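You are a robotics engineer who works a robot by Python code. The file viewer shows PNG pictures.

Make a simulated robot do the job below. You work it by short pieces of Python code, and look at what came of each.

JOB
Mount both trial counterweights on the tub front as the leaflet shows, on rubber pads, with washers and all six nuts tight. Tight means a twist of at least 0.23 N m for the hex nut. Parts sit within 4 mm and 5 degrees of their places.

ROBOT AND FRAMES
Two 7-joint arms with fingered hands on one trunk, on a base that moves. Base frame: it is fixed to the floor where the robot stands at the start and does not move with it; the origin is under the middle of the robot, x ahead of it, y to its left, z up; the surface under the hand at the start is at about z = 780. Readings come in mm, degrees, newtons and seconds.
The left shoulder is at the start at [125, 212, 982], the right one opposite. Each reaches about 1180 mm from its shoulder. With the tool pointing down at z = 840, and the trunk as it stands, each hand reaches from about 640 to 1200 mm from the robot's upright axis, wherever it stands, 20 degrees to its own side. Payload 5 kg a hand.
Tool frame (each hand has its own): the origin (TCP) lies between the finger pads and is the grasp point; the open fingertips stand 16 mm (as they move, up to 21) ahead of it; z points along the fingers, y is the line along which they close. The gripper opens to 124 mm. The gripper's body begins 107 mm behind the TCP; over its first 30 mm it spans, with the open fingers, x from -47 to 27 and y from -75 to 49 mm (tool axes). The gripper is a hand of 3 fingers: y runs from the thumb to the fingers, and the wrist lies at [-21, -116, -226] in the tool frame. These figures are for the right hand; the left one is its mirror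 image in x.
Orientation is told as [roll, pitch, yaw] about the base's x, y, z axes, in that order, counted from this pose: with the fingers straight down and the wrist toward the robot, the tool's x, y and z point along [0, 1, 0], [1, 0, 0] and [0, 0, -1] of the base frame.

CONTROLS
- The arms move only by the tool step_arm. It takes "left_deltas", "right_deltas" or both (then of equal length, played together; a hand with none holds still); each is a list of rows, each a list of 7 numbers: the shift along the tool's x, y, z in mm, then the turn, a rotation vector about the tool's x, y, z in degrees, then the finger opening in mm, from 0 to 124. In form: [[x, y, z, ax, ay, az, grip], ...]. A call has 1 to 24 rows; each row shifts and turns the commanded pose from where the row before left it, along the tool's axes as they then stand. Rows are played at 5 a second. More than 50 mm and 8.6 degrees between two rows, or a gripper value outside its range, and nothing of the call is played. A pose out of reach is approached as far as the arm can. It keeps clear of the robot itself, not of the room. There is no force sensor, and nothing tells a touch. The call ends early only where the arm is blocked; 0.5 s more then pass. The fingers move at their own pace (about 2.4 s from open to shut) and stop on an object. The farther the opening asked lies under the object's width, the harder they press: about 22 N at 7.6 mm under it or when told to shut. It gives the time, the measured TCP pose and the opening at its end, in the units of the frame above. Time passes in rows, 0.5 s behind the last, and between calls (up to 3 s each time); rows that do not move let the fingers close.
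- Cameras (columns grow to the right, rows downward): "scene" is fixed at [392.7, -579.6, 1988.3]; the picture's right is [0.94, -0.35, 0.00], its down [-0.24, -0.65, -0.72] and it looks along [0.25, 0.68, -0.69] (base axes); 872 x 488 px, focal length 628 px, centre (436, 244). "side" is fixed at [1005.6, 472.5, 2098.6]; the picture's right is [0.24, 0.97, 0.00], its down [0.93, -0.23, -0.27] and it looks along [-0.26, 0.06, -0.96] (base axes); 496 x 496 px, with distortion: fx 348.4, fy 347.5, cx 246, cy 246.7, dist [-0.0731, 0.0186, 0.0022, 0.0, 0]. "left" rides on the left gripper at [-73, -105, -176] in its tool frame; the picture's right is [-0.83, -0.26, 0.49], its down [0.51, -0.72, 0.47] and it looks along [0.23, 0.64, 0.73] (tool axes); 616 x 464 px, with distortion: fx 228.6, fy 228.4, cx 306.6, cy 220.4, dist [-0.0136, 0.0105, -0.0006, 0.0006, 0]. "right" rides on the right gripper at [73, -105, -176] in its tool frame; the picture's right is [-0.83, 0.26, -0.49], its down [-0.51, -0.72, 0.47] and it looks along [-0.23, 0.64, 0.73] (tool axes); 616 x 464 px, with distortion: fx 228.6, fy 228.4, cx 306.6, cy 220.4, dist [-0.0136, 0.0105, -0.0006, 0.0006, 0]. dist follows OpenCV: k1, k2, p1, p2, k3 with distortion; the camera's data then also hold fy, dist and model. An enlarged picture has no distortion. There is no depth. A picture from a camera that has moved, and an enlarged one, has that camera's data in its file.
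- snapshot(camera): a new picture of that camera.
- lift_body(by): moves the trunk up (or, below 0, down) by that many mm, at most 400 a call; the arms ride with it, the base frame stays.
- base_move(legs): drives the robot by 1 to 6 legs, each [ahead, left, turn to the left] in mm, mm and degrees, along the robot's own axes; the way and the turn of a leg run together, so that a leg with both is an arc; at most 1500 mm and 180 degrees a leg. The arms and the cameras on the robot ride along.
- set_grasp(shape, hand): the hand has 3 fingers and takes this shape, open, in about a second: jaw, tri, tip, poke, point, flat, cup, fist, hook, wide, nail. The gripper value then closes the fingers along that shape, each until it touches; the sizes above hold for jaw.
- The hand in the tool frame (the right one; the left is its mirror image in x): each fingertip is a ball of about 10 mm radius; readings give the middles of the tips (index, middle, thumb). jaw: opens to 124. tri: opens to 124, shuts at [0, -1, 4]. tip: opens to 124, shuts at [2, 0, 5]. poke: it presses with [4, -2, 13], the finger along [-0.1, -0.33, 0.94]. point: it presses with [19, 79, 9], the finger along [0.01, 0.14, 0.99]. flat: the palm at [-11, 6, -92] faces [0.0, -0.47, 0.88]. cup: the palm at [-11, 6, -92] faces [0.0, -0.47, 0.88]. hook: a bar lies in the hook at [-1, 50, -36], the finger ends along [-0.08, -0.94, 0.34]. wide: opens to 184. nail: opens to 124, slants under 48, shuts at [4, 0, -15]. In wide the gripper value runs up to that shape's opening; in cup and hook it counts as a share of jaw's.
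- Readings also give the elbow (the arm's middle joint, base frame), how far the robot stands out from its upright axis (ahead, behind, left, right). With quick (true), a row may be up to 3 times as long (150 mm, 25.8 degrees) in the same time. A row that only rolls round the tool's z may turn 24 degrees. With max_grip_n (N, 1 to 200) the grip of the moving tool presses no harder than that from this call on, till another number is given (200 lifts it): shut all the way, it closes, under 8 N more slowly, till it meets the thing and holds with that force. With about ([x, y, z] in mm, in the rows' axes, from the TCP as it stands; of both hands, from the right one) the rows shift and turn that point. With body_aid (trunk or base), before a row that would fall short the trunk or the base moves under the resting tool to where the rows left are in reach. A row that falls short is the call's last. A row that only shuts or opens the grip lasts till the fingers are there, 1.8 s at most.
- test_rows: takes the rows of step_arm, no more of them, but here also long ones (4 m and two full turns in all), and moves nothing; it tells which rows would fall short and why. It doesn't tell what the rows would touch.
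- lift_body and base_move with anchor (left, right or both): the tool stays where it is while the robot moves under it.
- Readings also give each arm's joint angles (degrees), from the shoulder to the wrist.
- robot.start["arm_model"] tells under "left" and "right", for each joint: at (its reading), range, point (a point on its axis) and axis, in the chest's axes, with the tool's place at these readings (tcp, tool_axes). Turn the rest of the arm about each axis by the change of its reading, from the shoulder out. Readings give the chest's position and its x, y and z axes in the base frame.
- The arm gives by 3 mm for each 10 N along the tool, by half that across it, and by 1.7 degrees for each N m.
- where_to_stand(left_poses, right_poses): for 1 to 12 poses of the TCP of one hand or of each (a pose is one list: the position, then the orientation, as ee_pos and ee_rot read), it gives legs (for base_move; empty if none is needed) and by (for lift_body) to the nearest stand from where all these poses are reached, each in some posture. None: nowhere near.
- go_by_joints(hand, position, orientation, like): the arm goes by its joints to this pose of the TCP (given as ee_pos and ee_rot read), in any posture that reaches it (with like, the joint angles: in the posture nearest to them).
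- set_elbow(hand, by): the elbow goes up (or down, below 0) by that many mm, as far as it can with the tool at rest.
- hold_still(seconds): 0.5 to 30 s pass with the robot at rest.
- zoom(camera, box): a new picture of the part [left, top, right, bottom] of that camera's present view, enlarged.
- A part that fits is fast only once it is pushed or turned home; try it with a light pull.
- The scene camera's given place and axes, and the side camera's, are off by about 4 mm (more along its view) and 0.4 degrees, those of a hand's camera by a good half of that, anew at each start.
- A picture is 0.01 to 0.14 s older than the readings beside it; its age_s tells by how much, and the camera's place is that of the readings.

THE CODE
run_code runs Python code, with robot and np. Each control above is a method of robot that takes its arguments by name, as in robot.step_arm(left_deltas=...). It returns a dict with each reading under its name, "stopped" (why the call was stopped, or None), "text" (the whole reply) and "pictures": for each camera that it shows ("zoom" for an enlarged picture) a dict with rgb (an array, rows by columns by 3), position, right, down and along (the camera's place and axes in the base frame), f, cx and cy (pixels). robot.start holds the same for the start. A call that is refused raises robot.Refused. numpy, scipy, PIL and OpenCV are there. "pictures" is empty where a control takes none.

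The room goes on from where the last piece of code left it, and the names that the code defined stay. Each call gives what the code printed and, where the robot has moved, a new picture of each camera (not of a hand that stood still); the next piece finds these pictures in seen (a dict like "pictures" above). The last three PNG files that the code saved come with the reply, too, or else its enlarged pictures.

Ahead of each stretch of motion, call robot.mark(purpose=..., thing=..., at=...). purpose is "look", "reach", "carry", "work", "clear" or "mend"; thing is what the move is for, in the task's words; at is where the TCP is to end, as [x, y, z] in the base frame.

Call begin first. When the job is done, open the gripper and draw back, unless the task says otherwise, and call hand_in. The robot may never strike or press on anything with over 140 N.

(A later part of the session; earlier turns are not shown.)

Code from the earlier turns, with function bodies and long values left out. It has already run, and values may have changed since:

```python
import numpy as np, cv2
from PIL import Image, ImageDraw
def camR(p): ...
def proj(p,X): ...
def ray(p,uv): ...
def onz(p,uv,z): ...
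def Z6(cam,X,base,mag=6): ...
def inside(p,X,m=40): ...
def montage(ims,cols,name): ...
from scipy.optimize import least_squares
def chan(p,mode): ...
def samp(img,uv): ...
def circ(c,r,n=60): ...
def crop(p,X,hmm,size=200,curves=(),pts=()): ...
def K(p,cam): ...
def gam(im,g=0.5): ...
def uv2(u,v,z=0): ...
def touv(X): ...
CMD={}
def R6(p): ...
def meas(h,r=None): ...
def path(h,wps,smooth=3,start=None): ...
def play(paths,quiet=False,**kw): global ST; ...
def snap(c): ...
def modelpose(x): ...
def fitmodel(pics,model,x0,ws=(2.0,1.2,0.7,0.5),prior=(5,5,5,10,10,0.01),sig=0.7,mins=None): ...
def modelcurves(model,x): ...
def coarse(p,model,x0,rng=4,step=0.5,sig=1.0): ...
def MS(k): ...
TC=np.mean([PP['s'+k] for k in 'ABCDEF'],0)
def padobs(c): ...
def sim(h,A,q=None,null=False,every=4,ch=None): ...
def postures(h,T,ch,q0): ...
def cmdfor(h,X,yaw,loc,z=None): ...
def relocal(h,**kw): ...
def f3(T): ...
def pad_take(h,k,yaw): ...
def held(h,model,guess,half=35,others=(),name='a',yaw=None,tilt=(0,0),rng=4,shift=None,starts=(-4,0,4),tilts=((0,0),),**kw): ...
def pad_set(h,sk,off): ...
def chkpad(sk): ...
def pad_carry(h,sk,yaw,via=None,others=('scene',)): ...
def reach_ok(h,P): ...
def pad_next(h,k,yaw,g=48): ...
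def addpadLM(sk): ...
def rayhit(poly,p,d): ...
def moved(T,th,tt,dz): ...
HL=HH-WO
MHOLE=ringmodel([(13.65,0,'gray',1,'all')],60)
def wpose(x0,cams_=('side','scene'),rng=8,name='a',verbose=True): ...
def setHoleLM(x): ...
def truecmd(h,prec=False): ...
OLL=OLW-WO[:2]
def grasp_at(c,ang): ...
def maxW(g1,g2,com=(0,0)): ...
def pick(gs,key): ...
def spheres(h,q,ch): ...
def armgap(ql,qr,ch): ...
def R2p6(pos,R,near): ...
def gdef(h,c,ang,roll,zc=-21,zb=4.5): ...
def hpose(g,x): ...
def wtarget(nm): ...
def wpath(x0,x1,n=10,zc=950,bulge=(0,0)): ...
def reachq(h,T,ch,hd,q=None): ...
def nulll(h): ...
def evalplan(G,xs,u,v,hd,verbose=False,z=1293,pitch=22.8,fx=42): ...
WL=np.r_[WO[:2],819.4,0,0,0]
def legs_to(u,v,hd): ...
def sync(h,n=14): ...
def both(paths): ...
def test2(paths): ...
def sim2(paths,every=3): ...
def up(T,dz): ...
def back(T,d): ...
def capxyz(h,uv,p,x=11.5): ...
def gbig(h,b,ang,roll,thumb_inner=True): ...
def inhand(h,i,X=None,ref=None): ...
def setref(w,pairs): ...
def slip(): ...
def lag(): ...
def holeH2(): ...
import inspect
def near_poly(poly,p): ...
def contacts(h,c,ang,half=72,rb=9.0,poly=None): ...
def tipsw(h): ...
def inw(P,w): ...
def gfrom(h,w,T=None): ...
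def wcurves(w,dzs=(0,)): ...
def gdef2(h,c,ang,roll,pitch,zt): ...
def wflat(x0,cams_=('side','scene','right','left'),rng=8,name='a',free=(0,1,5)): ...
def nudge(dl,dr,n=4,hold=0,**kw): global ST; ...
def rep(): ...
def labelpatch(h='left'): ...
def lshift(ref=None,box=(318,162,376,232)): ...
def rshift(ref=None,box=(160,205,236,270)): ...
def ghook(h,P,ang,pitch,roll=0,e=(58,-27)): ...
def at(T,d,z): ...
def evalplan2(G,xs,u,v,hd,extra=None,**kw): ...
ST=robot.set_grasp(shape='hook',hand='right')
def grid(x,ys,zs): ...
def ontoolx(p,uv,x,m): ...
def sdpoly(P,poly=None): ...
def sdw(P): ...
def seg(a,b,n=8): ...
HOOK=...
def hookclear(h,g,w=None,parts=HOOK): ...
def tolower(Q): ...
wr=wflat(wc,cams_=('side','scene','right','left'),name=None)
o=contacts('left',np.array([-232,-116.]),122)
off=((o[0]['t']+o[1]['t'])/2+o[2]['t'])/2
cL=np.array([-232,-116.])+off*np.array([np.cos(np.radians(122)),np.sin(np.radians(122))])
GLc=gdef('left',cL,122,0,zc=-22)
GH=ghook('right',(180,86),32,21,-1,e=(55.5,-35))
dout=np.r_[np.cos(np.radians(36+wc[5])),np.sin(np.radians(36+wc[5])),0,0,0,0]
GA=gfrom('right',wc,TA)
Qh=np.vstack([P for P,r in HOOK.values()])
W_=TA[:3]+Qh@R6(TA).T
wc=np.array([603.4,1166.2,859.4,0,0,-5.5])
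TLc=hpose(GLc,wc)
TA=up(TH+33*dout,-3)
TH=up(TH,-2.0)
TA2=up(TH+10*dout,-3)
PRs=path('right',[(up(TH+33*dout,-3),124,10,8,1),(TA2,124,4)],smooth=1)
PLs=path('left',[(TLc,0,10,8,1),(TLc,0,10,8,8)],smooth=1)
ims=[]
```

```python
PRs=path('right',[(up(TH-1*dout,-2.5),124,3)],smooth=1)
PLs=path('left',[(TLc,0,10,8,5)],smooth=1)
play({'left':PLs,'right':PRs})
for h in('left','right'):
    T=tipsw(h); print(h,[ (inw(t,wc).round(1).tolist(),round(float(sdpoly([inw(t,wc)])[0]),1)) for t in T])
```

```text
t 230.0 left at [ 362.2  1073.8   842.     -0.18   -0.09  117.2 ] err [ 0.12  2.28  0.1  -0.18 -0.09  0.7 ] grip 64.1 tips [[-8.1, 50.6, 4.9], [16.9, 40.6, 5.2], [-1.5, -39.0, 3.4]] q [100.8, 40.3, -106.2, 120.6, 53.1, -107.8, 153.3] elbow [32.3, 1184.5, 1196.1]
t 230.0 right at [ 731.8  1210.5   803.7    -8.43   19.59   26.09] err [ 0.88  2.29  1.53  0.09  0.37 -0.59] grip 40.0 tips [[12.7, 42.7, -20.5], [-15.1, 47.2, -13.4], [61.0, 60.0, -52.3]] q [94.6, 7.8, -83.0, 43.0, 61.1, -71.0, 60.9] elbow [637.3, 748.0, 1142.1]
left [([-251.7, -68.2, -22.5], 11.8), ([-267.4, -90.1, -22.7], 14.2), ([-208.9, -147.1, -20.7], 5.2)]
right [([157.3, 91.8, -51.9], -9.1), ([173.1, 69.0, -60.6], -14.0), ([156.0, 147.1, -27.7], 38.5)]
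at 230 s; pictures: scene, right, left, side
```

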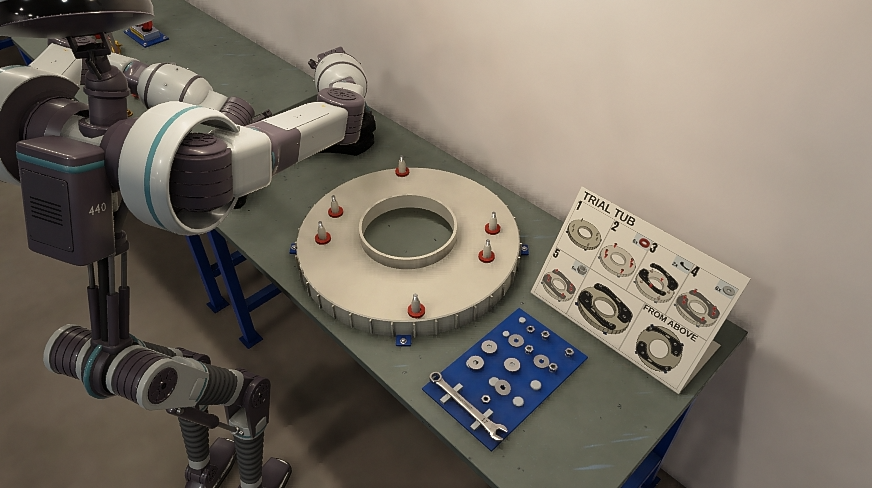

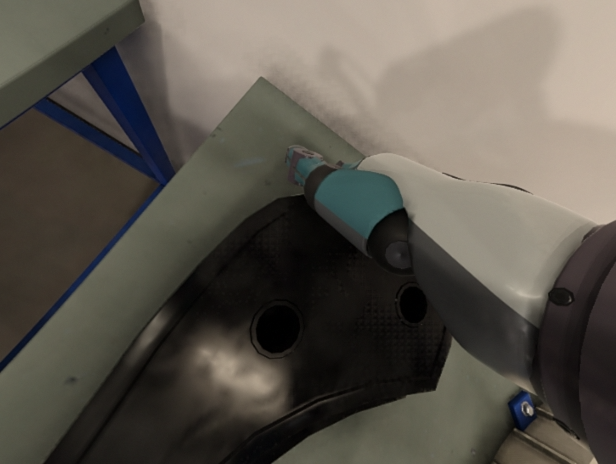

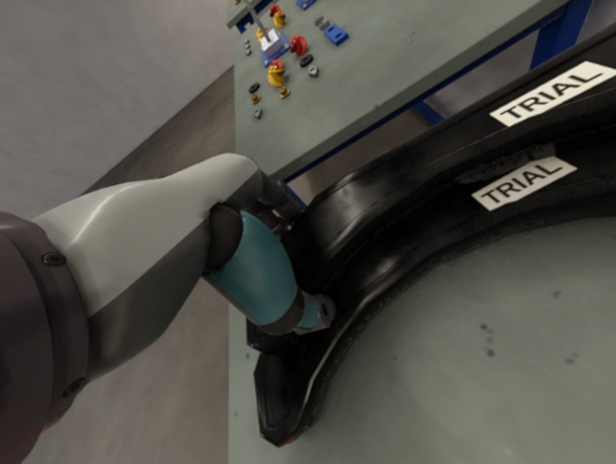

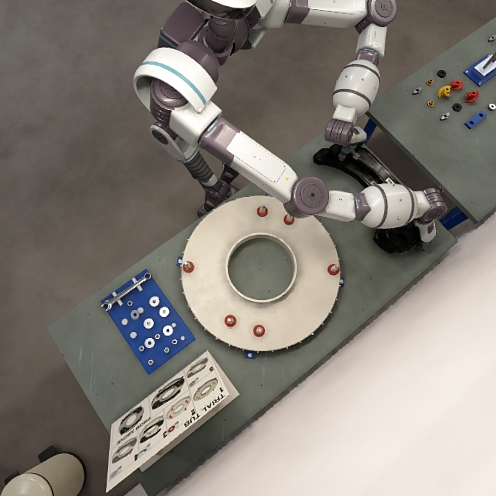

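```python
robot.mark(purpose='carry',thing='top counterweight',at=[float(v) for v in TH[:3]+[0,0,25]])
TL2=TLc+[-1,2,-1,0,0,-17]
play({'left':path('left',[(TL2,0,10,4)],smooth=1),'right':path('right',[(up(TH-1*dout,2),124,3,8,5)],smooth=1)})
M0={h:meas(h) for h in CMD}; LB0=labelpatch(); RB0=labelpatch('right')
def pshift(h,ref,box):
    cur=labelpatch(h); l,t,r,b=box
    W=np.eye(2,3,dtype=np.float32); W[0,2]=l; W[1,2]=t
    try: cc,W=cv2.findTransformECC(ref[t:b,l:r],cur,W,cv2.MOTION_TRANSLATION,(3,100,1e-5),None,3)
    except cv2.error: return None
    return (W[:,2]-[l,t]).round(2),round(cc,3)
def pbox(h,X,r=30):
    u,v=proj(K(snap(h),h),X)[0]; return (int(max(0,u-r)),int(max(0,v-r)),int(min(615,u+r)),int(min(463,v+r)))
BL=pbox('left',wc[:3]+modelpose(wc)@[-60,22,0],28); BR=pbox('right',wc[:3]+modelpose(wc)@HL[1],36); print(BL,BR)
nudge([0,0,12],[0,0,16],n=6); print(pshift('left',LB0,BL),pshift('right',RB0,BR))
```

```text
t 231.5 left at [ 358.5  1072.7   842.5    -0.39   -0.1   104.  ] err [-2.58 -0.82  1.6  -0.39 -0.1   4.5 ] grip 64.1 tips [[-2.4, 51.0, 4.4], [17.0, 37.0, 5.1], [-13.4, -39.9, 3.0]] q [103.3, 42.5, -110.6, 124.0, 46.5, -101.8, 143.4] elbow [17.6, 1186.3, 1212.6]
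t 231.5 right at [ 730.   1209.7   807.3    -8.53   19.32   26.41] err [-0.92  1.49  0.63 -0.02  0.1  -0.27] grip 39.8 tips [[12.7, 42.7, -20.5], [-15.1, 47.2, -13.4], [61.6, 58.2, -49.3]] q [94.5, 8.2, -83.1, 43.8, 60.9, -71.2, 61.2] elbow [637.2, 746.4, 1144.9]
(447, 52, 503, 108) (243, 282, 315, 354)
left moved [ 0.4  3.4  1.2 -0.2  0.4 -1. ] lag [ 2.2 -2.6  9.2  0.6 -0.3 -3.5] [[-2.7, 51.7, 5.0], [16.1, 37.5, 4.9], [-14.1, -38.5, 4.2]]
right moved [ 0.1 -3.9  5.5 -1.3  1.5 -0.3] lag [ 0.8  2.4  9.9  1.4 -1.6  0.5] [[12.0, 45.3, -18.3], [-15.1, 47.2, -13.4], [62.2, 59.4, -51.7]]
(array([4.19, 0.1 ]), 0.992) (array([-0.02, -4.11]), 0.986)
at 233 s; pictures: scene, right, left, side
```

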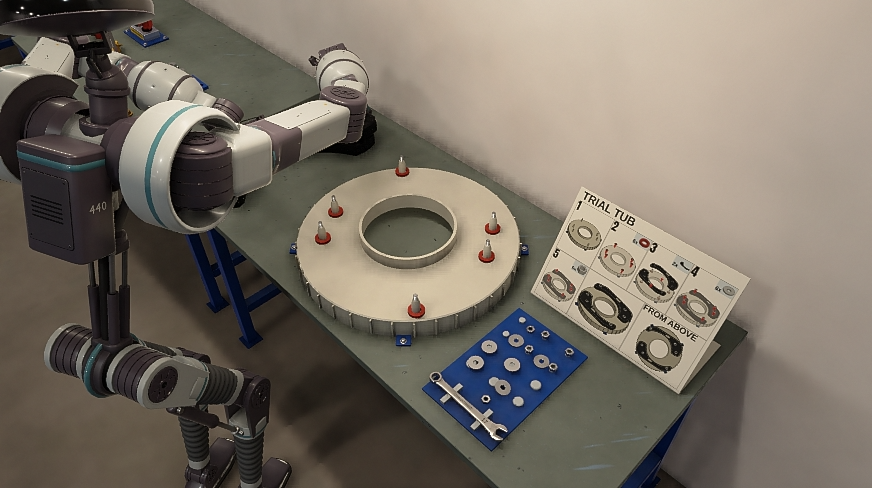

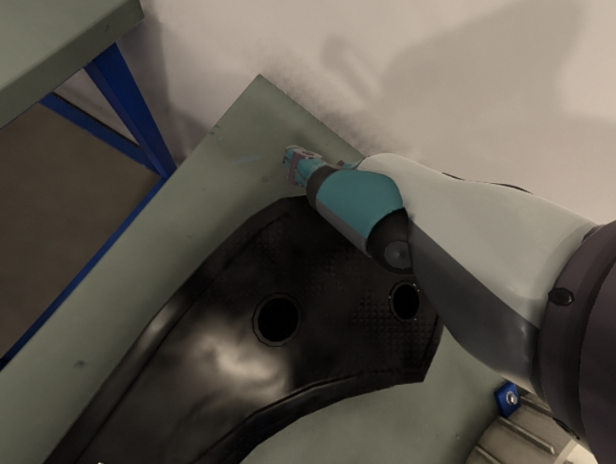

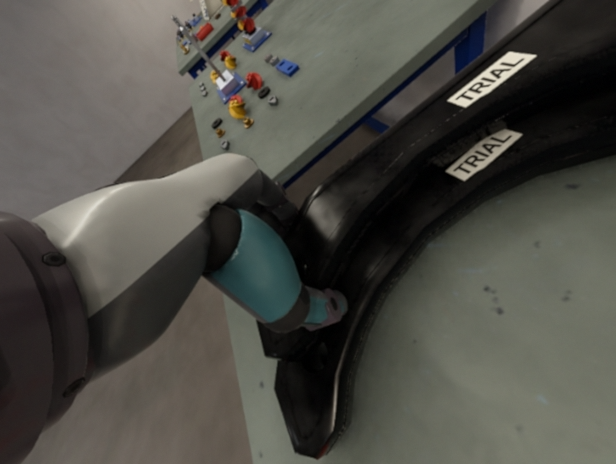

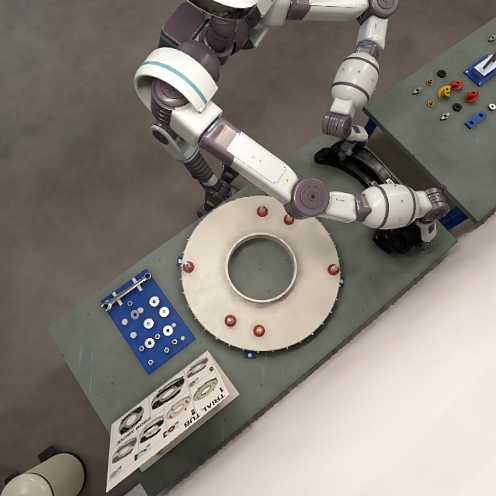

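```python
nudge([1,0.5,14],[-1.5,-0.5,20],n=6); print(pshift('left',LB0,BL),pshift('right',RB0,BR))
w=wflat(wc+[0,0,12,0,0,-1],cams_=('side','scene','right','left'),free=(0,1,2,3,4,5),name='a',rng=10)
for h in('left','right'):
    T=tipsw(h); print(h,[ (inw(t,w).round(1).tolist(),round(float(sdpoly([inw(t,w)])[0]),1)) for t in T])
```

```text
left moved [ 1.8  4.1 16.4  0.7  0.6 -1.9] lag [ 1.8 -2.8  8.  -0.3 -0.5 -2.6] [[-2.9, 52.2, 4.3], [16.1, 37.5, 4.9], [-14.1, -38.5, 4.2]]
right moved [ 1.7 -4.1 24.6 -1.3  1.8 -0.8] lag [-2.3  2.1 10.8  1.3 -1.9  1. ] [[10.8, 42.1, -20.2], [-15.0, 47.6, -12.0], [62.2, 59.4, -51.7]]
(array([-0.71, -1.78]), 0.986) (array([ 2.79, -3.44]), 0.956)
weight [ 607.12 1161.17  872.29    1.22   -0.47   -6.09] [('side', 1, 1.1), ('right', 1, 1.1), ('right', 2, 0.1)]
left [([-250.2, -59.9, -14.5], 14.2), ([-263.6, -79.8, -14.6], 16.4), ([-211.2, -142.6, -13.5], 1.0)]
right [([153.0, 90.2, -41.4], -13.0), ([168.0, 69.0, -50.8], -18.5), ([150.3, 149.2, -20.3], 39.0)]
at 235 s; pictures: scene, right, left, side, a.png
```

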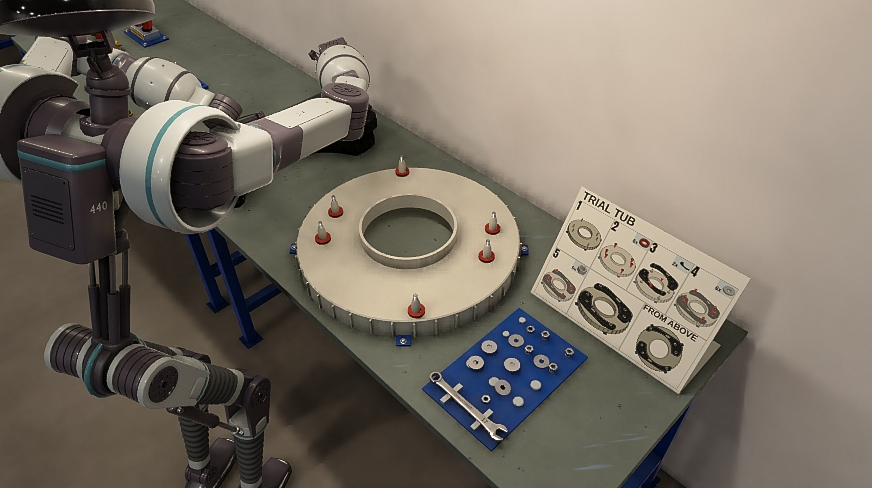

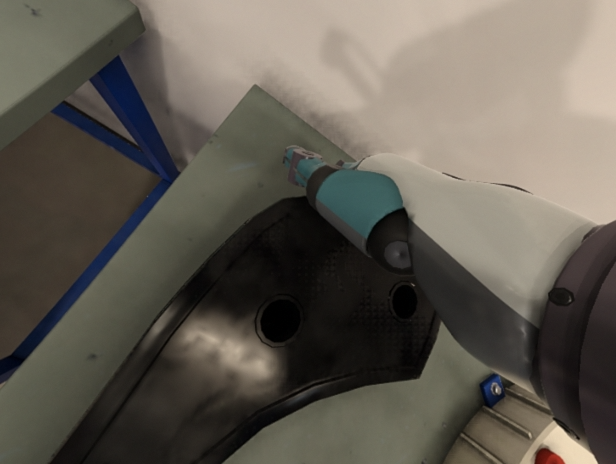

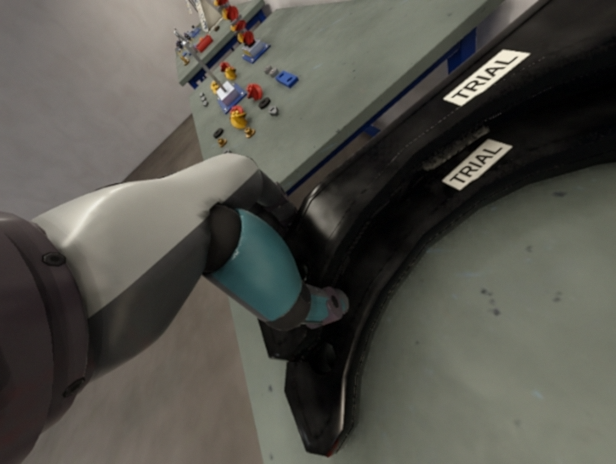

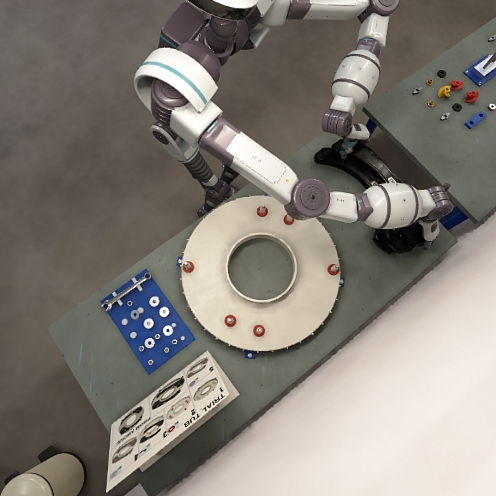

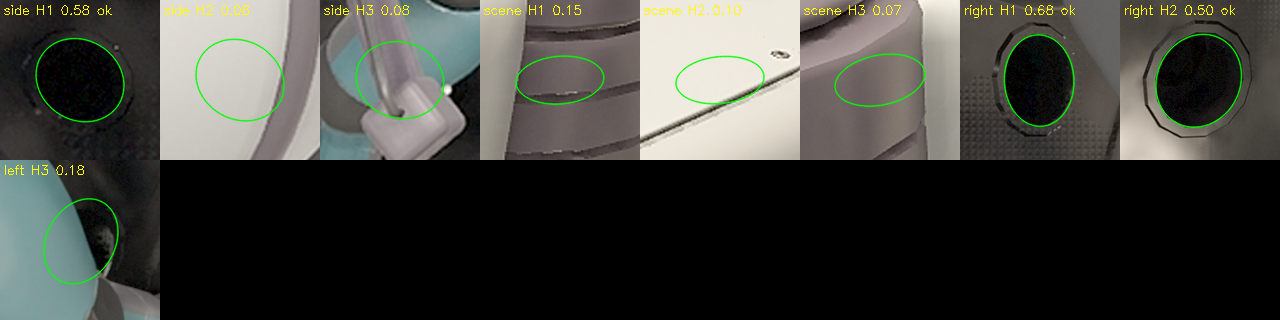

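```python
def quad(p,X,half=45):
    """corners of the bright label near X (pixels)"""
    g=p['rgb'].astype(float).mean(2); u,v=proj(p,X)[0]; S=3
    gb=cv2.resize(g,None,fx=S,fy=S,interpolation=cv2.INTER_CUBIC)
    rr=int(half*p['f']/np.linalg.norm(X-p['position'])*S); y0,y1,x0,x1=max(0,int(v*S)-rr),int(v*S)+rr,max(0,int(u*S)-rr),int(u*S)+rr
    loc=gb[y0:y1,x0:x1]; thr=(np.percentile(loc,99)+np.percentile(loc,30))/2
    cs,_=cv2.findContours((gb>thr).astype(np.uint8),cv2.RETR_EXTERNAL,cv2.CHAIN_APPROX_NONE)
    cs=[c for c in cs if cv2.contourArea(c)>300]
    if not cs: return None
    c=min(cs,key=lambda c:np.linalg.norm(c[:,0].mean(0)/S-[u,v])); hull=cv2.convexHull(c)
    for eps in np.linspace(0.01,0.08,15):
        q=cv2.approxPolyDP(hull,eps*cv2.arcLength(hull,True),True)
        if len(q)==4: break
    if len(q)!=4: return None
    q=q[:,0].astype(float); P=c[:,0].astype(float); Ls=[]
    for a,b in zip(q,np.roll(q,-1,0)):
        t=(b-a)/np.linalg.norm(b-a); n=np.array([-t[1],t[0]]); s=(P-a)@t/np.linalg.norm(b-a); sel=(s>0.12)&(s<0.88)&(np.abs((P-a)@n)<7)
        if sel.sum()<5: return None
        vx,vy,x_,y_=cv2.fitLine(P[sel].astype(np.float32),cv2.DIST_HUBER,0,0.01,0.01)[:,0]; Ls.append(np.array([-vy,vx,vy*x_-vx*y_]))
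    out=[np.cross(Ls[i-1],Ls[i]) for i in range(4)]
    return np.array([o[:2]/o[2]+0.5 for o in out])/S
base=K(snap('left'),'left'); Xl=onz(base,[477,164],819.7)[0]
p=K(Z6('left',Xl,base,3),'left'); q=quad(p,Xl); LAB=inw(onz(p,q,819.7),WL); print(LAB.round(1),np.linalg.norm(LAB-np.roll(LAB,1,0),axis=1).round(1))
ims=[crop(p,Xl,50,400,pts=onz(p,q,819.7))[0]]
def wfit(x0,cams_=('side','scene','right','left'),rng=8,name='a',tipz=None,prior=(0.02,0.02,0.02,0.05,0.05,0.05),verbose=True):
    x=np.array(x0,float); obs=[]; ims=[]
    for cam in cams_:
        base=K(snap(cam),cam); fixed=cam in('side','scene')
        for i in range(4):
            Pw=HL[i] if i<3 else LAB.mean(0); X=x[:3]+modelpose(x)@Pw
            if not inside(base,X,8) or (X-base['position'])@camR(base)[2]<30: continue
            p=K(Z6(cam,X,base,6 if fixed else 2.5),cam)
            if i==3:
                q=quad(p,X)
                if q is None: continue
                C=x[:3]+LAB@modelpose(x).T; pr=proj(p,C); j=[np.linalg.norm((q-q.mean(0))-(a-pr.mean(0)),axis=1).argmin() for a in pr]; q=q[j]
                mm=np.linalg.norm(X-p['position'])/p['f']; e=np.abs((q-q.mean(0))-(pr-pr.mean(0))).max()*mm; ok=e<3.5 and np.linalg.norm(q.mean(0)-pr.mean(0))*mm<rng+6
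                im=crop(p,X,45,160,pts=onz(p,q,X[2]))[0]; cv2.putText(im,'%s L %.1f %s'%(cam,e,'ok' if ok else ''),(3,14),0,0.42,(255,255,0),1); ims.append(im)
                if ok: obs+=[(LAB[k],p['position'],ray(p,q[k])[0],0.45 if fixed else 0.35,cam+'L') for k in range(4)]
                continue
            p=dict(p,rgb=gam(p['rgb'],0.55))
            y0,_=coarse(p,MHOLE,np.r_[X,x[3:5],0],rng,step=0.7)
            y,fr=fitmodel([p],MHOLE,y0,ws=(1.5,1.0,0.7),prior=(5,5,0.001,0.001,0.001,0.001),sig=1.2)
            uvc=proj(p,y[:3])[0]; inn=samp(chan(p,'gray'),proj(p,circ(y[:3],11.5))).mean(); out=samp(chan(p,'gray'),proj(p,circ(y[:3],15))).mean()
            ok=fr>(0.44 if fixed else 0.3) and inn<out
            im=crop(p,y[:3],25,160,modelcurves(MHOLE,y))[0]; cv2.putText(im,'%s H%d %.2f %s'%(cam,i+1,fr,'ok' if ok else ''),(3,14),0,0.42,(255,255,0),1); ims.append(im)
            if ok: obs.append((HL[i],p['position'],ray(p,uvc)[0],(1.0 if fixed else 0.6)*(1 if fr>0.55 else 0.6),cam+'H%d'%(i+1)))
    TZ=[(tipsw(h)[j].mean(0),z) for h,j,z in (tipz or [])]
    def res(y):
        R=modelpose(y); return np.concatenate([w*np.cross(y[:3]+R@P-c,d) for P,c,d,w,_ in obs]+[[0.6*(inw(T,y)[2]-z)] for T,z in TZ]+[np.array(prior)*(y-x)])
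    s=least_squares(res,x,loss='soft_l1',f_scale=0.5); y=s.x
    if name and ims: montage(ims,8,name)
    if verbose: print('weight',y,[(cm,round(float(np.linalg.norm(np.cross(y[:3]+modelpose(y)@P-c,d))),1)) for P,c,d,w,cm in obs],[round(float(inw(T,y)[2]-z),1) for T,z in TZ],'holes',(y[:3]+HL@modelpose(y).T).round(1).tolist())
    return y
TZ=[('left',[0,1,2],-21.0),('right',[0],-49.5)]
w=wfit([605,1164,878,0.5,0,-6.5],tipz=TZ)
for h in('left','right'):
    T=tipsw(h); print(h,[ (inw(t,w).round(1).tolist(),round(float(sdpoly([inw(t,w)])[0]),1)) for t in T])
```

```text
[[-24.   24.1   0.3]
 [-78.7  -1.1   0.3]
 [-87.8  16.5   0.3]
 [-34.6  44.1   0.3]] [22.7 60.2 19.8 60. ]
weight [ 607.27 1160.08  877.03    4.28    0.71   -5.59] [('sideH1', 1.1), ('rightH1', 1.6), ('rightH2', 2.1), ('leftL', 1.7), ('leftL', 0.9), ('leftL', 1.1), ('leftL', 1.9)] [0.5, 2.8] holes [[772.9, 1143.4, 873.7], [683.1, 1201.7, 879.2], [358.5, 1058.0, 872.5]]
left [([-250.4, -58.0, -22.8], 15.2), ([-264.0, -77.7, -22.2], 17.8), ([-212.2, -140.8, -16.6], -0.7)]
right [([154.6, 87.5, -46.7], -14.1), ([169.7, 65.8, -54.6], -18.5), ([151.9, 147.6, -28.7], 37.9)]
at 235 s; pictures: a.png
```

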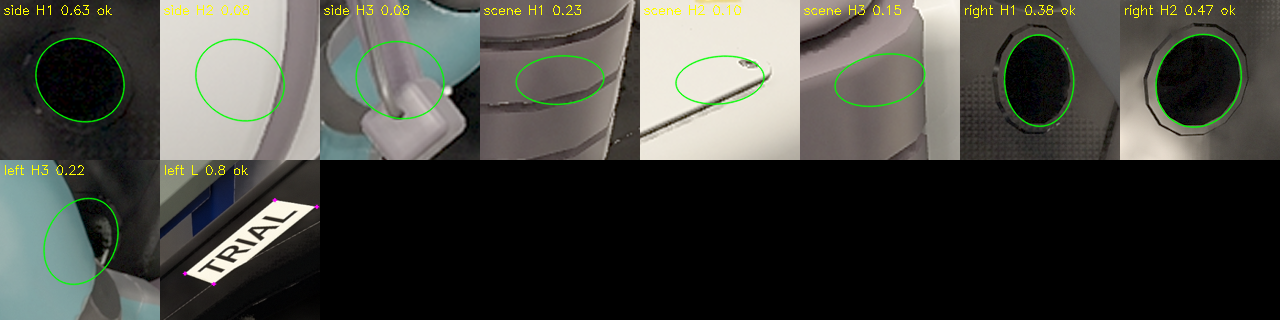

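```python
import json,glob
def loadpic(n):
    f=glob.glob('pics/%03d_*.json'%n)[0]; d=json.load(open(f)); d['rgb']=np.array(Image.open(f[:-5]+'.png').convert('RGB')); d['file']=f; return d
fs=sorted(glob.glob('pics/*_left.json'),key=lambda f:int(f.split('/')[1].split('_')[0]))
print(json.load(open(fs[-1])))
for f in fs[-32:]:
    d=json.load(open(f)); print(f,d.get('t'),np.round(d['position'],0))
```

```text
{'position': [453.9, 989.1, 1033.3], 'right': [0.8628, -0.077, -0.4996], 'down': [-0.346, -0.8105, -0.4726], 'along': [-0.3685, 0.5808, -0.7259], 'f': 228.6, 'cx': 306.6, 'cy': 220.4, 'fy': 228.4, 'dist': [-0.0136, 0.0105, -0.0006, 0.0006, 0], 'model': 'radial', 'age_s': 0.12}
pics/1054_left.json None [ 511. 1000. 1028.]
pics/1063_left.json None [ 511. 1000. 1028.]
pics/1066_left.json None [ 511. 1002. 1034.]
pics/1079_left.json None [ 511. 1002. 1034.]
pics/1082_left.json None [ 511. 1002. 1034.]
pics/1084_left.json None [ 510. 1001. 1038.]
pics/1087_left.json None [ 510. 1001. 1038.]
pics/1100_left.json None [ 510. 1001. 1038.]
pics/1103_left.json None [ 510. 1001. 1038.]
pics/1105_left.json None [ 510. 1001. 1038.]
pics/1107_left.json None [ 517. 1046. 1023.]
pics/1120_left.json None [ 517. 1046. 1023.]
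pics/1123_left.json None [ 517. 1046. 1023.]
pics/1125_left.json None [ 517. 1046. 1023.]
pics/1157_left.json None [ 474. 1014. 1086.]
pics/1162_left.json None [ 474. 1014. 1086.]
pics/1178_left.json None [ 474. 1014. 1086.]
pics/1181_left.json None [ 474. 1014. 1086.]
pics/1187_left.json None [ 472. 1011. 1019.]
pics/1189_left.json None [ 472. 1011. 1019.]
pics/1195_left.json None [ 472. 1011. 1019.]
pics/1197_left.json None [ 472. 1011. 1019.]
pics/1199_left.json None [ 473. 1014. 1018.]
pics/1201_left.json None [ 454.  989. 1019.]
pics/1203_left.json None [ 454.  989. 1019.]
pics/1206_left.json None [ 453.  993. 1021.]
pics/1208_left.json None [ 453.  993. 1021.]
pics/1210_left.json None [ 454.  989. 1033.]
pics/1223_left.json None [ 454.  989. 1033.]
pics/1225_left.json None [ 454.  989. 1033.]
pics/1226_left.json None [ 454.  989. 1033.]
pics/1241_left.json None [ 454.  989. 1033.]
at 235 s; pictures: none, as the robot has not moved
```

```python
for n in(1120,1162,1187):
    p=K(loadpic(n),'left')
    for nm,ww in(('top',wc),('low',WL)):
        X=ww[:3]+modelpose(ww)@LAB.mean(0); q=quad(p,X)
        if q is None: print(n,nm,None); continue
        L_=inw(onz(p,q,ww[2]+0.3),ww); j=[np.linalg.norm(L_-a,axis=1).argmin() for a in LAB]; print(n,nm,L_[j][:,:2].round(1).tolist(),L_.mean(0).round(1))
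base=K(snap('left'),'left'); ims=[]
for X,hm in((w[:3]+modelpose(w)@[-225,-125,0],90),(w[:3]+modelpose(w)@[-100,-10,0],130)):
    p=K(Z6('left',X,base,1.3),'left'); p=dict(p,rgb=gam(p['rgb'],0.5)); ims.append(crop(p,X,hm,600,curves=wcurves(w)+wcurves(WL))[0])
base=K(snap('side'),'side'); X=w[:3]+[-30,-20,0]; p=K(Z6('side',X,base,3),'side'); p=dict(p,rgb=gam(p['rgb'],0.5)); ims.append(crop(p,X,300,600,curves=wcurves(w))[0])
montage(ims,3,'a')
```

```text
1120 top [[-24.4, 22.6], [-78.1, -5.3], [-88.2, 14.0], [-35.5, 42.8]] [-56.5  18.5   0.3]
1120 low [[-25.0, 23.4], [-78.4, -4.5], [-87.6, 14.1], [-36.0, 40.9]] [-56.7  18.5   0.3]
1162 top [[-24.3, 23.6], [-77.7, -4.5], [-88.2, 14.8], [-35.2, 43.6]] [-56.4  19.4   0.3]
1162 low [[-24.4, 24.3], [-77.6, -4.7], [-88.3, 15.7], [-33.8, 40.0]] [-56.   18.8   0.3]
1187 top [[-25.7, 23.1], [-78.8, -5.2], [-89.4, 14.0], [-36.6, 42.8]] [-57.6  18.7   0.3]
1187 low [[-25.3, 23.6], [-79.2, -4.3], [-89.5, 15.1], [-35.1, 39.6]] [-57.3  18.5   0.3]
at 235 s; pictures: a.png
```

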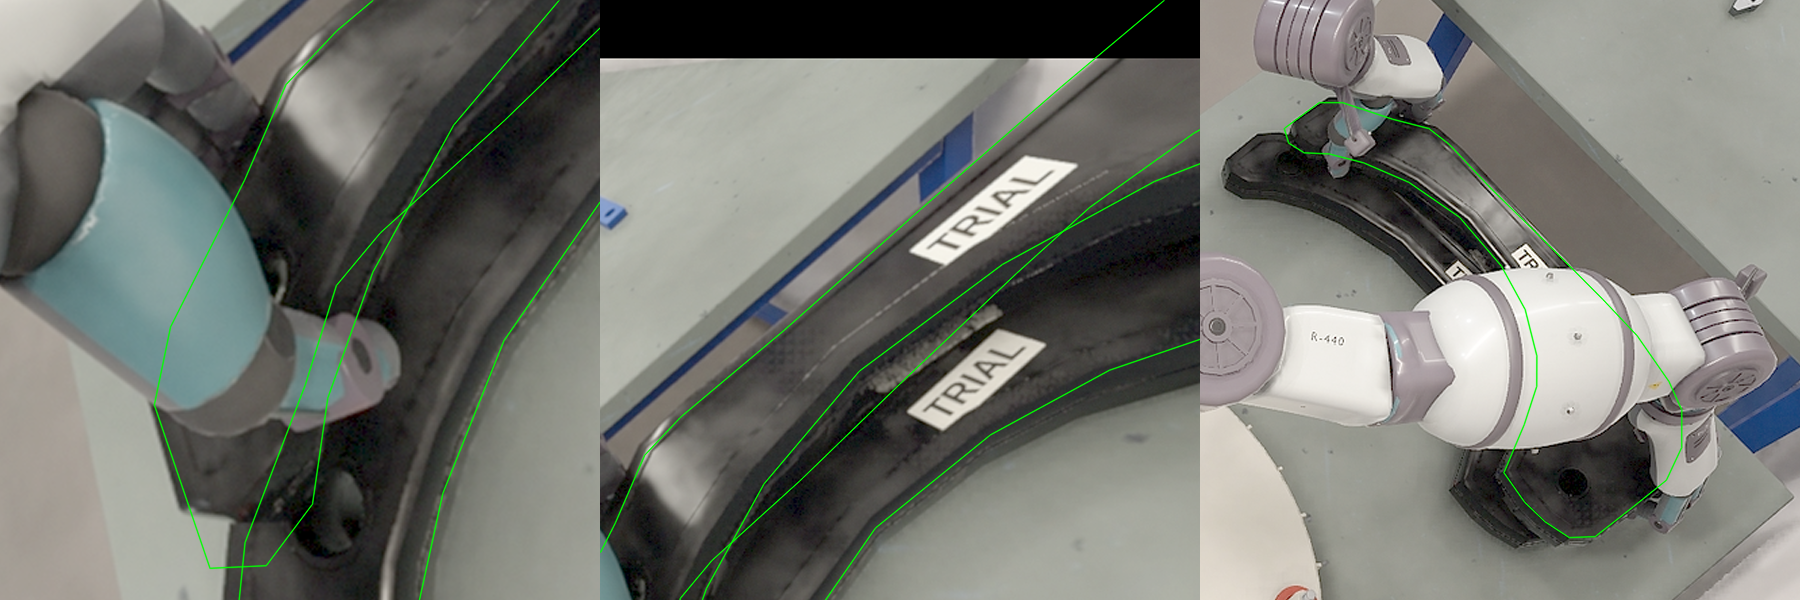

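```python
LAB=np.array([[-24.4,23.1,0.3],[-78.0,-5.0,0.3],[-88.3,14.3,0.3],[-35.5,43.1,0.3]])
src_=inspect.getsource(wfit).replace("for h,j,z in (tipz or [])]","for h,j,z in (tipz or [])]; TD=tipd and (tipsw(tipd[0]),tipd[1])").replace("+[np.array(prior)*(y-x)])","+([[0.35*((sdpoly(inw(TD[0],y))@[0.25,0.25,-0.5])-TD[1])]] if TD else [])+[np.array(prior)*(y-x)])").replace("tipz=None","tipz=None,tipd=None").replace("f_scale=0.5)","f_scale=0.5,diff_step=None,x_scale=1,jac=lambda y:np.array([(res(y+0.02*e)-res(y-0.02*e))/0.04 for e in np.eye(6)]).T)")
exec(src_); WFIT_SRC=src_
w=wfit([605,1164,878,0.5,0,-6.5],tipz=TZ,tipd=('left',3.5))
for h in('left','right'):
    T=tipsw(h); print(h,[ (inw(t,w).round(1).tolist(),round(float(sdpoly([inw(t,w)])[0]),1)) for t in T])
base=K(snap('left'),'left'); ims=[]
X=w[:3]+modelpose(w)@[-225,-125,0]; p=K(Z6('left',X,base,1.3),'left'); p=dict(p,rgb=gam(p['rgb'],0.5)); ims.append(crop(p,X,90,600,curves=wcurves(w))[0])
base=K(snap('right'),'right'); X=w[:3]+modelpose(w)@[110,30,0]; p=dict(base,rgb=gam(base['rgb'],0.5)); ims.append(crop(p,X,130,600,curves=wcurves(w))[0])
base=K(snap('side'),'side'); X=w[:3]+[-30,-20,0]; p=K(Z6('side',X,base,3),'side'); p=dict(p,rgb=gam(p['rgb'],0.5)); ims.append(crop(p,X,300,600,curves=wcurves(w))[0])
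montage(ims,3,'b')
```

```text
weight [ 607.43 1162.43  876.99    3.58    0.56   -6.5 ] [('sideH1', 1.3), ('rightH1', 1.4), ('rightH2', 0.9), ('leftL', 1.5), ('leftL', 1.6), ('leftL', 1.0), ('leftL', 1.8)] [0.5, 3.5] holes [[772.8, 1143.1, 874.2], [683.9, 1202.9, 878.8], [357.1, 1064.3, 873.3]]
left [([-249.4, -64.0, -22.4], 11.6), ([-262.7, -84.0, -21.9], 13.4), ([-209.9, -146.3, -17.3], 3.9)]
right [([153.1, 88.2, -46.0], -14.5), ([168.5, 66.8, -54.3], -19.1), ([149.6, 147.9, -27.4], 37.6)]
at 235 s; pictures: a.png, b.png
```

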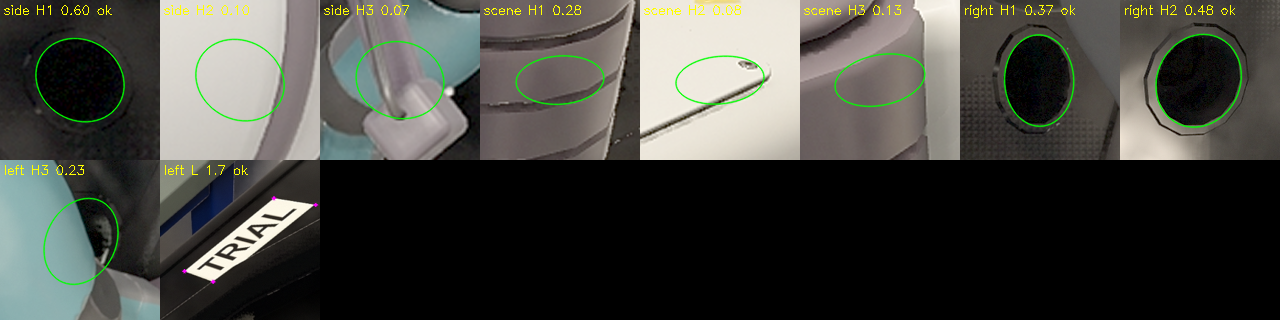

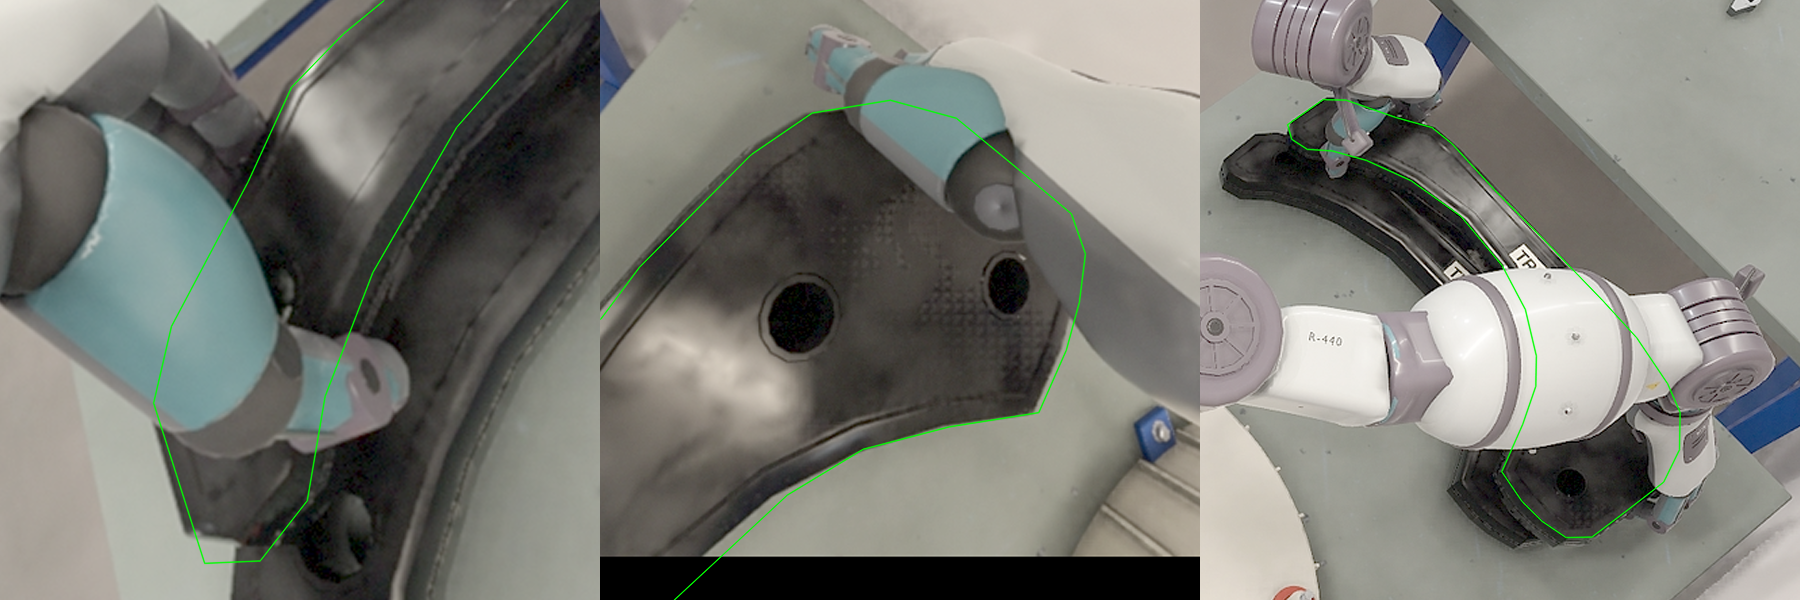

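```python
ps=K(snap('scene'),'scene'); pd=K(snap('side'),'side')
Xs=[uv2(1041,-93,780),uv2(1189,-93,1043),uv2(1200,-93,780)]
ims=[]; INF=[]
for base,cam in((ps,'scene'),(pd,'side')):
    for X in Xs:
        p=K(Z6(cam,X,base,6),cam); im,info=crop(p,X,80,400,pts=[X]); ims.append(im); INF.append((p,info))
montage(ims,3,'a')
```

```text
at 235 s; pictures: a.png
```

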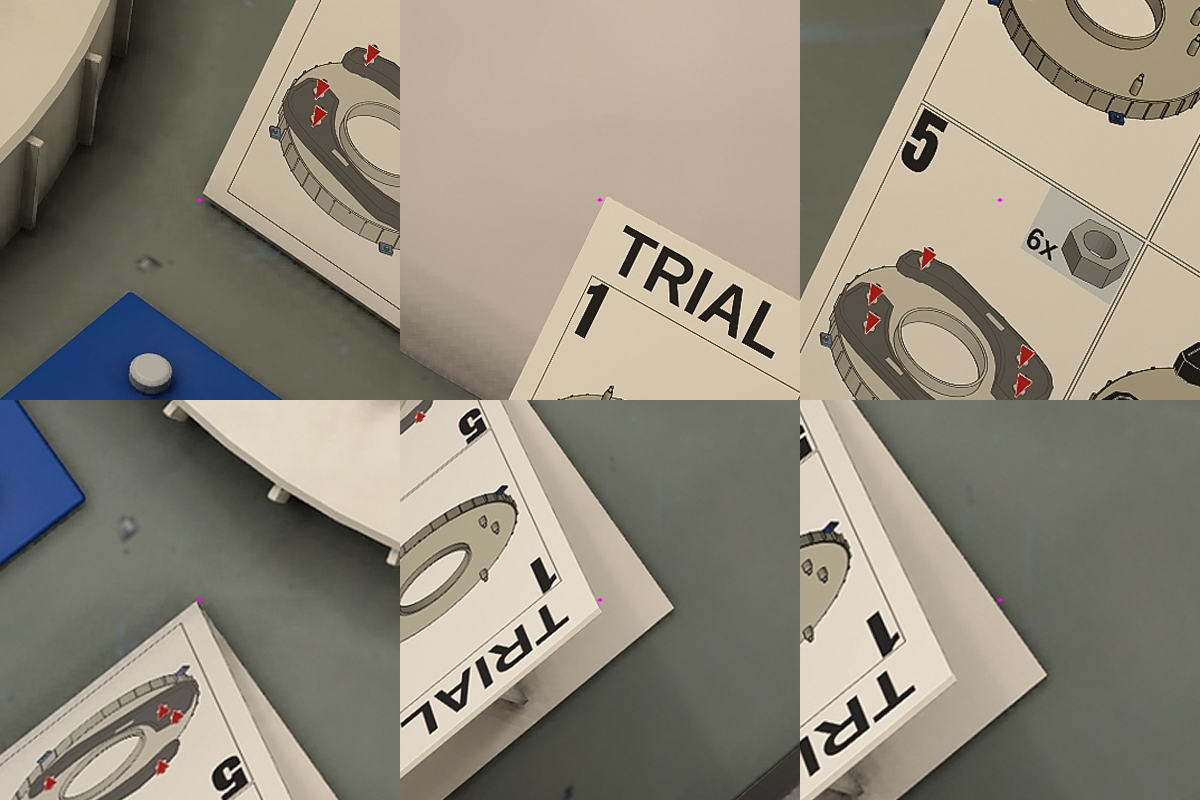

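```python
HOOK['i_dist']=(seg((11.5,42.5,-20.2),(11.5,63,-30)),10); HOOK['m_dist']=(seg((-15,47.5,-12.5),(-15,69.5,-22.5)),10)
HOOK['i_prox']=(seg((11,77,-66),(9,45,-105)),13); HOOK['m_prox']=(seg((-15,81,-58),(-15,47,-100)),13)
def handpts(h,T,parts=HOOK):
    s=1 if h=='right' else -1
    P=np.vstack([P for P,r in parts.values()]+[[[-21,-75,-172],[-15,-35,-130],[-8,10,-105],[73,-105,-176],[-21,-116,-226]]])*[s,1,1]; r=np.r_[np.concatenate([[r]*len(P_) for P_,r in parts.values()]),[42,40,36,22,55]]
    return T[:3]+P@R6(T).T,r
def leafd(P):
    a=uv2(1041,-93,780); e1=uv2(1189,-93,1043)-a; e2=uv2(1041,-514,780)-a; D=P-a
    s=np.clip(D@e1/(e1@e1),0,1); t=np.clip(D@e2/(e2@e2),0,1); return np.linalg.norm(D-s[:,None]*e1-t[:,None]*e2,axis=1)
STUD={k:np.array(v) for k,v in dict(A=(534.9,658.7),B=(592.4,749.5),C=(822.1,855.3),D=(969.8,532.1),E=(912.0,441.5),F=(682.3,336.1)).items()}
def studd(P): return np.min([np.hypot(np.maximum(np.linalg.norm(P[:,:2]-s,axis=1)-8,0),np.maximum(P[:,2]-900.6,0)) for s in STUD.values()],0)
def tubd(P):
    r=np.linalg.norm(P[:,:2]-TC[:2],axis=1); return np.hypot(np.maximum(r-296,0),np.maximum(P[:,2]-839.4,0))
G={h:gfrom(h,w) for h in CMD}; GM={h:gfrom(h,w,meas(h)) for h in CMD}
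WF=wtarget('far')
for dz in(100,60,20,12):
    T=hpose(GM['right'],up(WF,dz)); P,r=handpts('right',T); print(dz,'leaf',(leafd(P)-r).min().round(1),'tub',(tubd(P)-r).min().round(1),'stud',(studd(P)-r).min().round(1))
for dirn in(40,20,0,-20):
  for d in(15,25,35):
    T=hpose(GM['right'],up(WF,4)); T[:2]+=d*np.array([np.cos(np.radians(dirn-95)),np.sin(np.radians(dirn-95))]); P,r=handpts('right',T)
    Q=inw(P,WF); print(dirn,d,'leaf',(leafd(P)-r).min().round(1),'tub',(tubd(P)-r).min().round(1),'plan clear',(sdpoly(Q[:48])-r[:48]).min().round(1))
```

```text
100 leaf 47.6 tub 81.8 stud 58.0
60 leaf 36.9 tub 41.8 stud 49.5
20 leaf 32.7 tub 1.8 stud 49.5
12 leaf 32.8 tub -3.8 stud 48.6
40 15 leaf 17.6 tub -10.0 plan clear -17.9
40 25 leaf 7.8 tub -3.8 plan clear -8.1
40 35 leaf -1.7 tub 3.1 plan clear 1.7
20 15 leaf 18.3 tub -10.0 plan clear -17.8
20 25 leaf 8.4 tub -7.7 plan clear -7.9
20 35 leaf -1.6 tub -2.0 plan clear 2.0
0 15 leaf 19.6 tub -10.0 plan clear -19.5
0 25 leaf 11.0 tub -10.0 plan clear -12.1
0 35 leaf 3.8 tub -8.2 plan clear -5.6
-20 15 leaf 22.9 tub -10.0 plan clear -22.9
-20 25 leaf 17.6 tub -10.0 plan clear -19.8
-20 35 leaf 14.6 tub -10.0 plan clear -13.2
at 235 s; pictures: none, as the robot has not moved
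```

```python
def ss(t): t=np.clip(t,0,1); return t*t*(3-2*t)
def trap(n,r=4):
    v=np.minimum(1,np.minimum((np.arange(n)+0.5)/r,(n-np.arange(n)-0.5)/r)); return np.r_[0,np.cumsum(v)/v.sum()]
def hands(G,xs): 
    P={}
    for h in G:
        A=np.array([np.r_[hpose(G[h],x),CMD[h][6]] for x in xs]); P[h]=A
    return P
def wclear(xs,GM,lowers=(WL,),parts=None):
    out=[]
    for x in xs:
        Pw=x[:3]+np.c_[np.vstack([seg(a,b,4) for a,b in zip(OLL,np.roll(OLL,-1,0))]),np.full(4*len(OLL),-40.)]@modelpose(x).T
        ins=sdpoly(inw(np.array([np.r_[s,900.6] for s in STUD.values()]),x))<10
        row=[min(studd(Pw).min(),(-40-inw(np.array([np.r_[s,900.6] for s in STUD.values()]),x)[:,2])[ins].min() if ins.any() else 999)]
        for h in GM:
            P,r=handpts(h,hpose(GM[h],x),HOOK if ST[h+'_shape']=='hook' else {'t':(np.array(ST[h+'_fingertips'])*[1 if h=='right' else -1,1,1],15)})
            row+=[(studd(P)-r).min(),(leafd(P)-r).min(),1320-max(touv(q[:2])[0]+rr for q,rr in zip(P,r))]+[(sdw(inw(P,l))-r).min() for l in lowers]
        out.append(row)
    return np.array(out)
def carry_xs(w,WF,zc=990,zend=958,split=0.42,n1=24,n2=24,bulge=(0,0)):
    s=np.r_[split*np.r_[np.zeros(4),trap(n1-4,5)],split+(1-split)*trap(n2,5)[1:]]; k=np.arange(len(s))
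    xs=w+(WF-w)*s[:,None]; xs[:,:2]+=np.outer(4*s*(1-s),bulge)
    xs[:,2]=w[2]+(zc-w[2])*ss(k/13)+(zend-zc)*ss((k-(n1+n2-7))/7); xs[:,3:5]=np.outer(1-ss(k/13),w[3:5]); return xs
xs=carry_xs(w,WF); PC=hands(G,xs)
for h in PC: print(h,'max step',np.linalg.norm(np.diff(PC[h][:,:3],axis=0),axis=1).max().round(1),np.abs(PC[h][0]-CMD[h]).max().round(2))
c_=wclear(xs,GM); print(c_.min(0).round(0),c_.argmin(0))
test2(PC); sim2(PC,6)
```

```text
left max step 23.6 0.0
right max step 25.6 0.0
[ 17.  33. 497. 147.  20.  23.  39.  49.  -2.] [48 48 48 48  0 40 48 11  0]
every row is in reach
left fingertips at the last pose, as now bent (base frame): [[883.0, 857.0, 944.0], [866.0, 873.0, 944.0], [796.0, 829.0, 950.0]]
right fingertips at the last pose, as now bent (base frame): [[1004.0, 449.0, 924.0], [981.0, 436.0, 916.0], [1063.0, 450.0, 945.0]]
0 L [ 105.   44. -110.  127.   46. -102.  139.] R [ 96.  11. -82.  49.  61. -75.  63.] 168 ('cam', 'fore') [1229, 1157] 
6 L [ 109.   45. -107.  129.   52. -103.  136.] R [ 99.  12. -81.  53.  62. -80.  64.] 172 ('cam', 'fore') [1256, 1181] 
12 L [ 115.   44. -103.  131.   56. -100.  125.] R [101.  27. -80.  71.  63. -90.  77.] 211 ('cam', 'fore') [1292, 1204] 
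18 L [ 115.   40. -103.  129.   54.  -93.  114.] R [ 99.  42. -78.  84.  64. -94.  90.] 239 ('cam', 'wrist') [1297, 1202] 
24 L [ 116.   36. -103.  126.   53.  -89.  107.] R [ 97.  50. -77.  90.  65. -95.  96.] 238 ('cam', 'wrist') [1299, 1205] 
30 L [ 116.   31. -103.  121.   53.  -84.  100.] R [ 95.  58. -76.  95.  67. -96. 102.] 238 ('cam', 'wrist') [1300, 1212] 
36 L [ 115.   22. -102.  110.   55.  -74.   85.] R [ 92.  72. -74.  99.  70. -95. 111.] 239 ('cam', 'wrist') [1299, 1233] 
42 L [ 114.    9. -100.   93.   60.  -63.   66.] R [ 90.  83. -74. 100.  74. -92. 118.] 239 ('cam', 'wrist') [1291, 1260] 
48 L [ 111.    0. -100.   80.   63.  -57.   53.] R [ 86.  88. -76.  98.  76. -87. 122.] 240 ('cam', 'wrist') [1265, 1272]
at 235 s; pictures: scene, side
```

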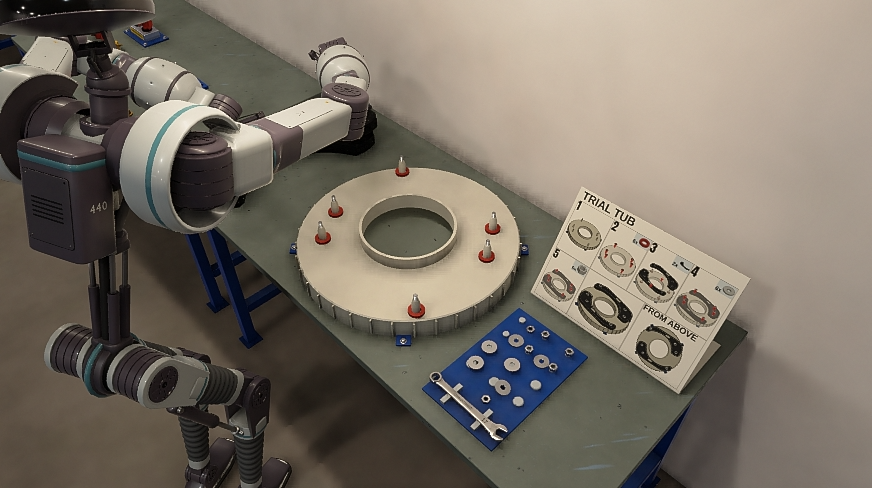

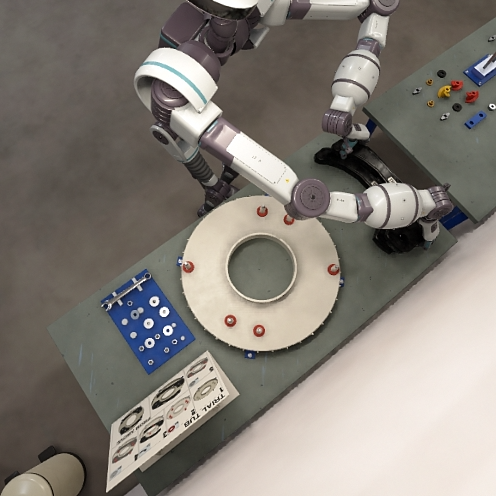

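```python
LB0=labelpatch(); RB0=labelpatch('right'); BL=pbox('left',w[:3]+modelpose(w)@LAB.mean(0),34); BR=pbox('right',w[:3]+modelpose(w)@HL[1],34)
robot.mark(purpose='carry',thing='first counterweight',at=[float(v) for v in hpose(G['right'],WF)[:3]])
play({h:A[:25] for h,A in PC.items()},quiet=True); rep(); print(pshift('left',LB0,BL),pshift('right',RB0,BR))
w2=wfit(xs[24],tipz=TZ,tipd=('left',3.5)); print(xs[24])
for h in('left','right'):
    T=tipsw(h); print(h,[ (inw(t,w2).round(1).tolist(),round(float(sdpoly([inw(t,w2)])[0]),1)) for t in T])
```

```text
left moved [132.6 -63.4 130.8  -2.4   2.2 -38.7] lag [ 1.4 -2.6  9.8 -0.4 -0.4 -2.9] [[-2.9, 52.2, 4.3], [16.1, 37.5, 4.9], [-15.7, -37.6, 4.0]]
right moved [ 137.2 -320.6  135.9   10.1    4.8  -38.1] lag [-2.   0.7 10.9  0.2 -1.9  0.5] [[12.8, 42.2, -20.1], [-15.0, 47.6, -12.0], [62.2, 59.4, -51.7]]
(array([-1.41, -3.19]), 0.863) (array([-0.69, -0.09]), 0.438)
weight [742.71 932.38 988.77  -2.41   0.48 -43.71] [('sideH3', 0.2), ('sideL', 1.6), ('sideL', 1.3), ('sideL', 1.7), ('sideL', 1.5), ('sceneH2', 0.5), ('sceneL', 1.5), ('sceneL', 1.7), ('sceneL', 1.6), ('sceneL', 1.3), ('rightH1', 3.2), ('rightH2', 2.2), ('leftL', 0.9), ('leftL', 2.2), ('leftL', 1.1), ('leftL', 1.1)] [1.9, 4.3] holes [[862.7, 817.0, 992.6], [828.1, 918.4, 988.6], [483.9, 1005.5, 987.9]]
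[741.68 929.38 990.     0.     0.   -43.66]
left [([-249.7, -67.6, -19.6], 10.3), ([-262.9, -87.7, -19.5], 11.6), ([-208.3, -148.3, -18.1], 6.2)]
right [([151.2, 92.5, -45.2], -12.3), ([167.7, 69.9, -54.4], -18.3), ([148.3, 149.7, -23.9], 38.9)]
at 240 s; pictures: scene, right, left, side, a.png
```

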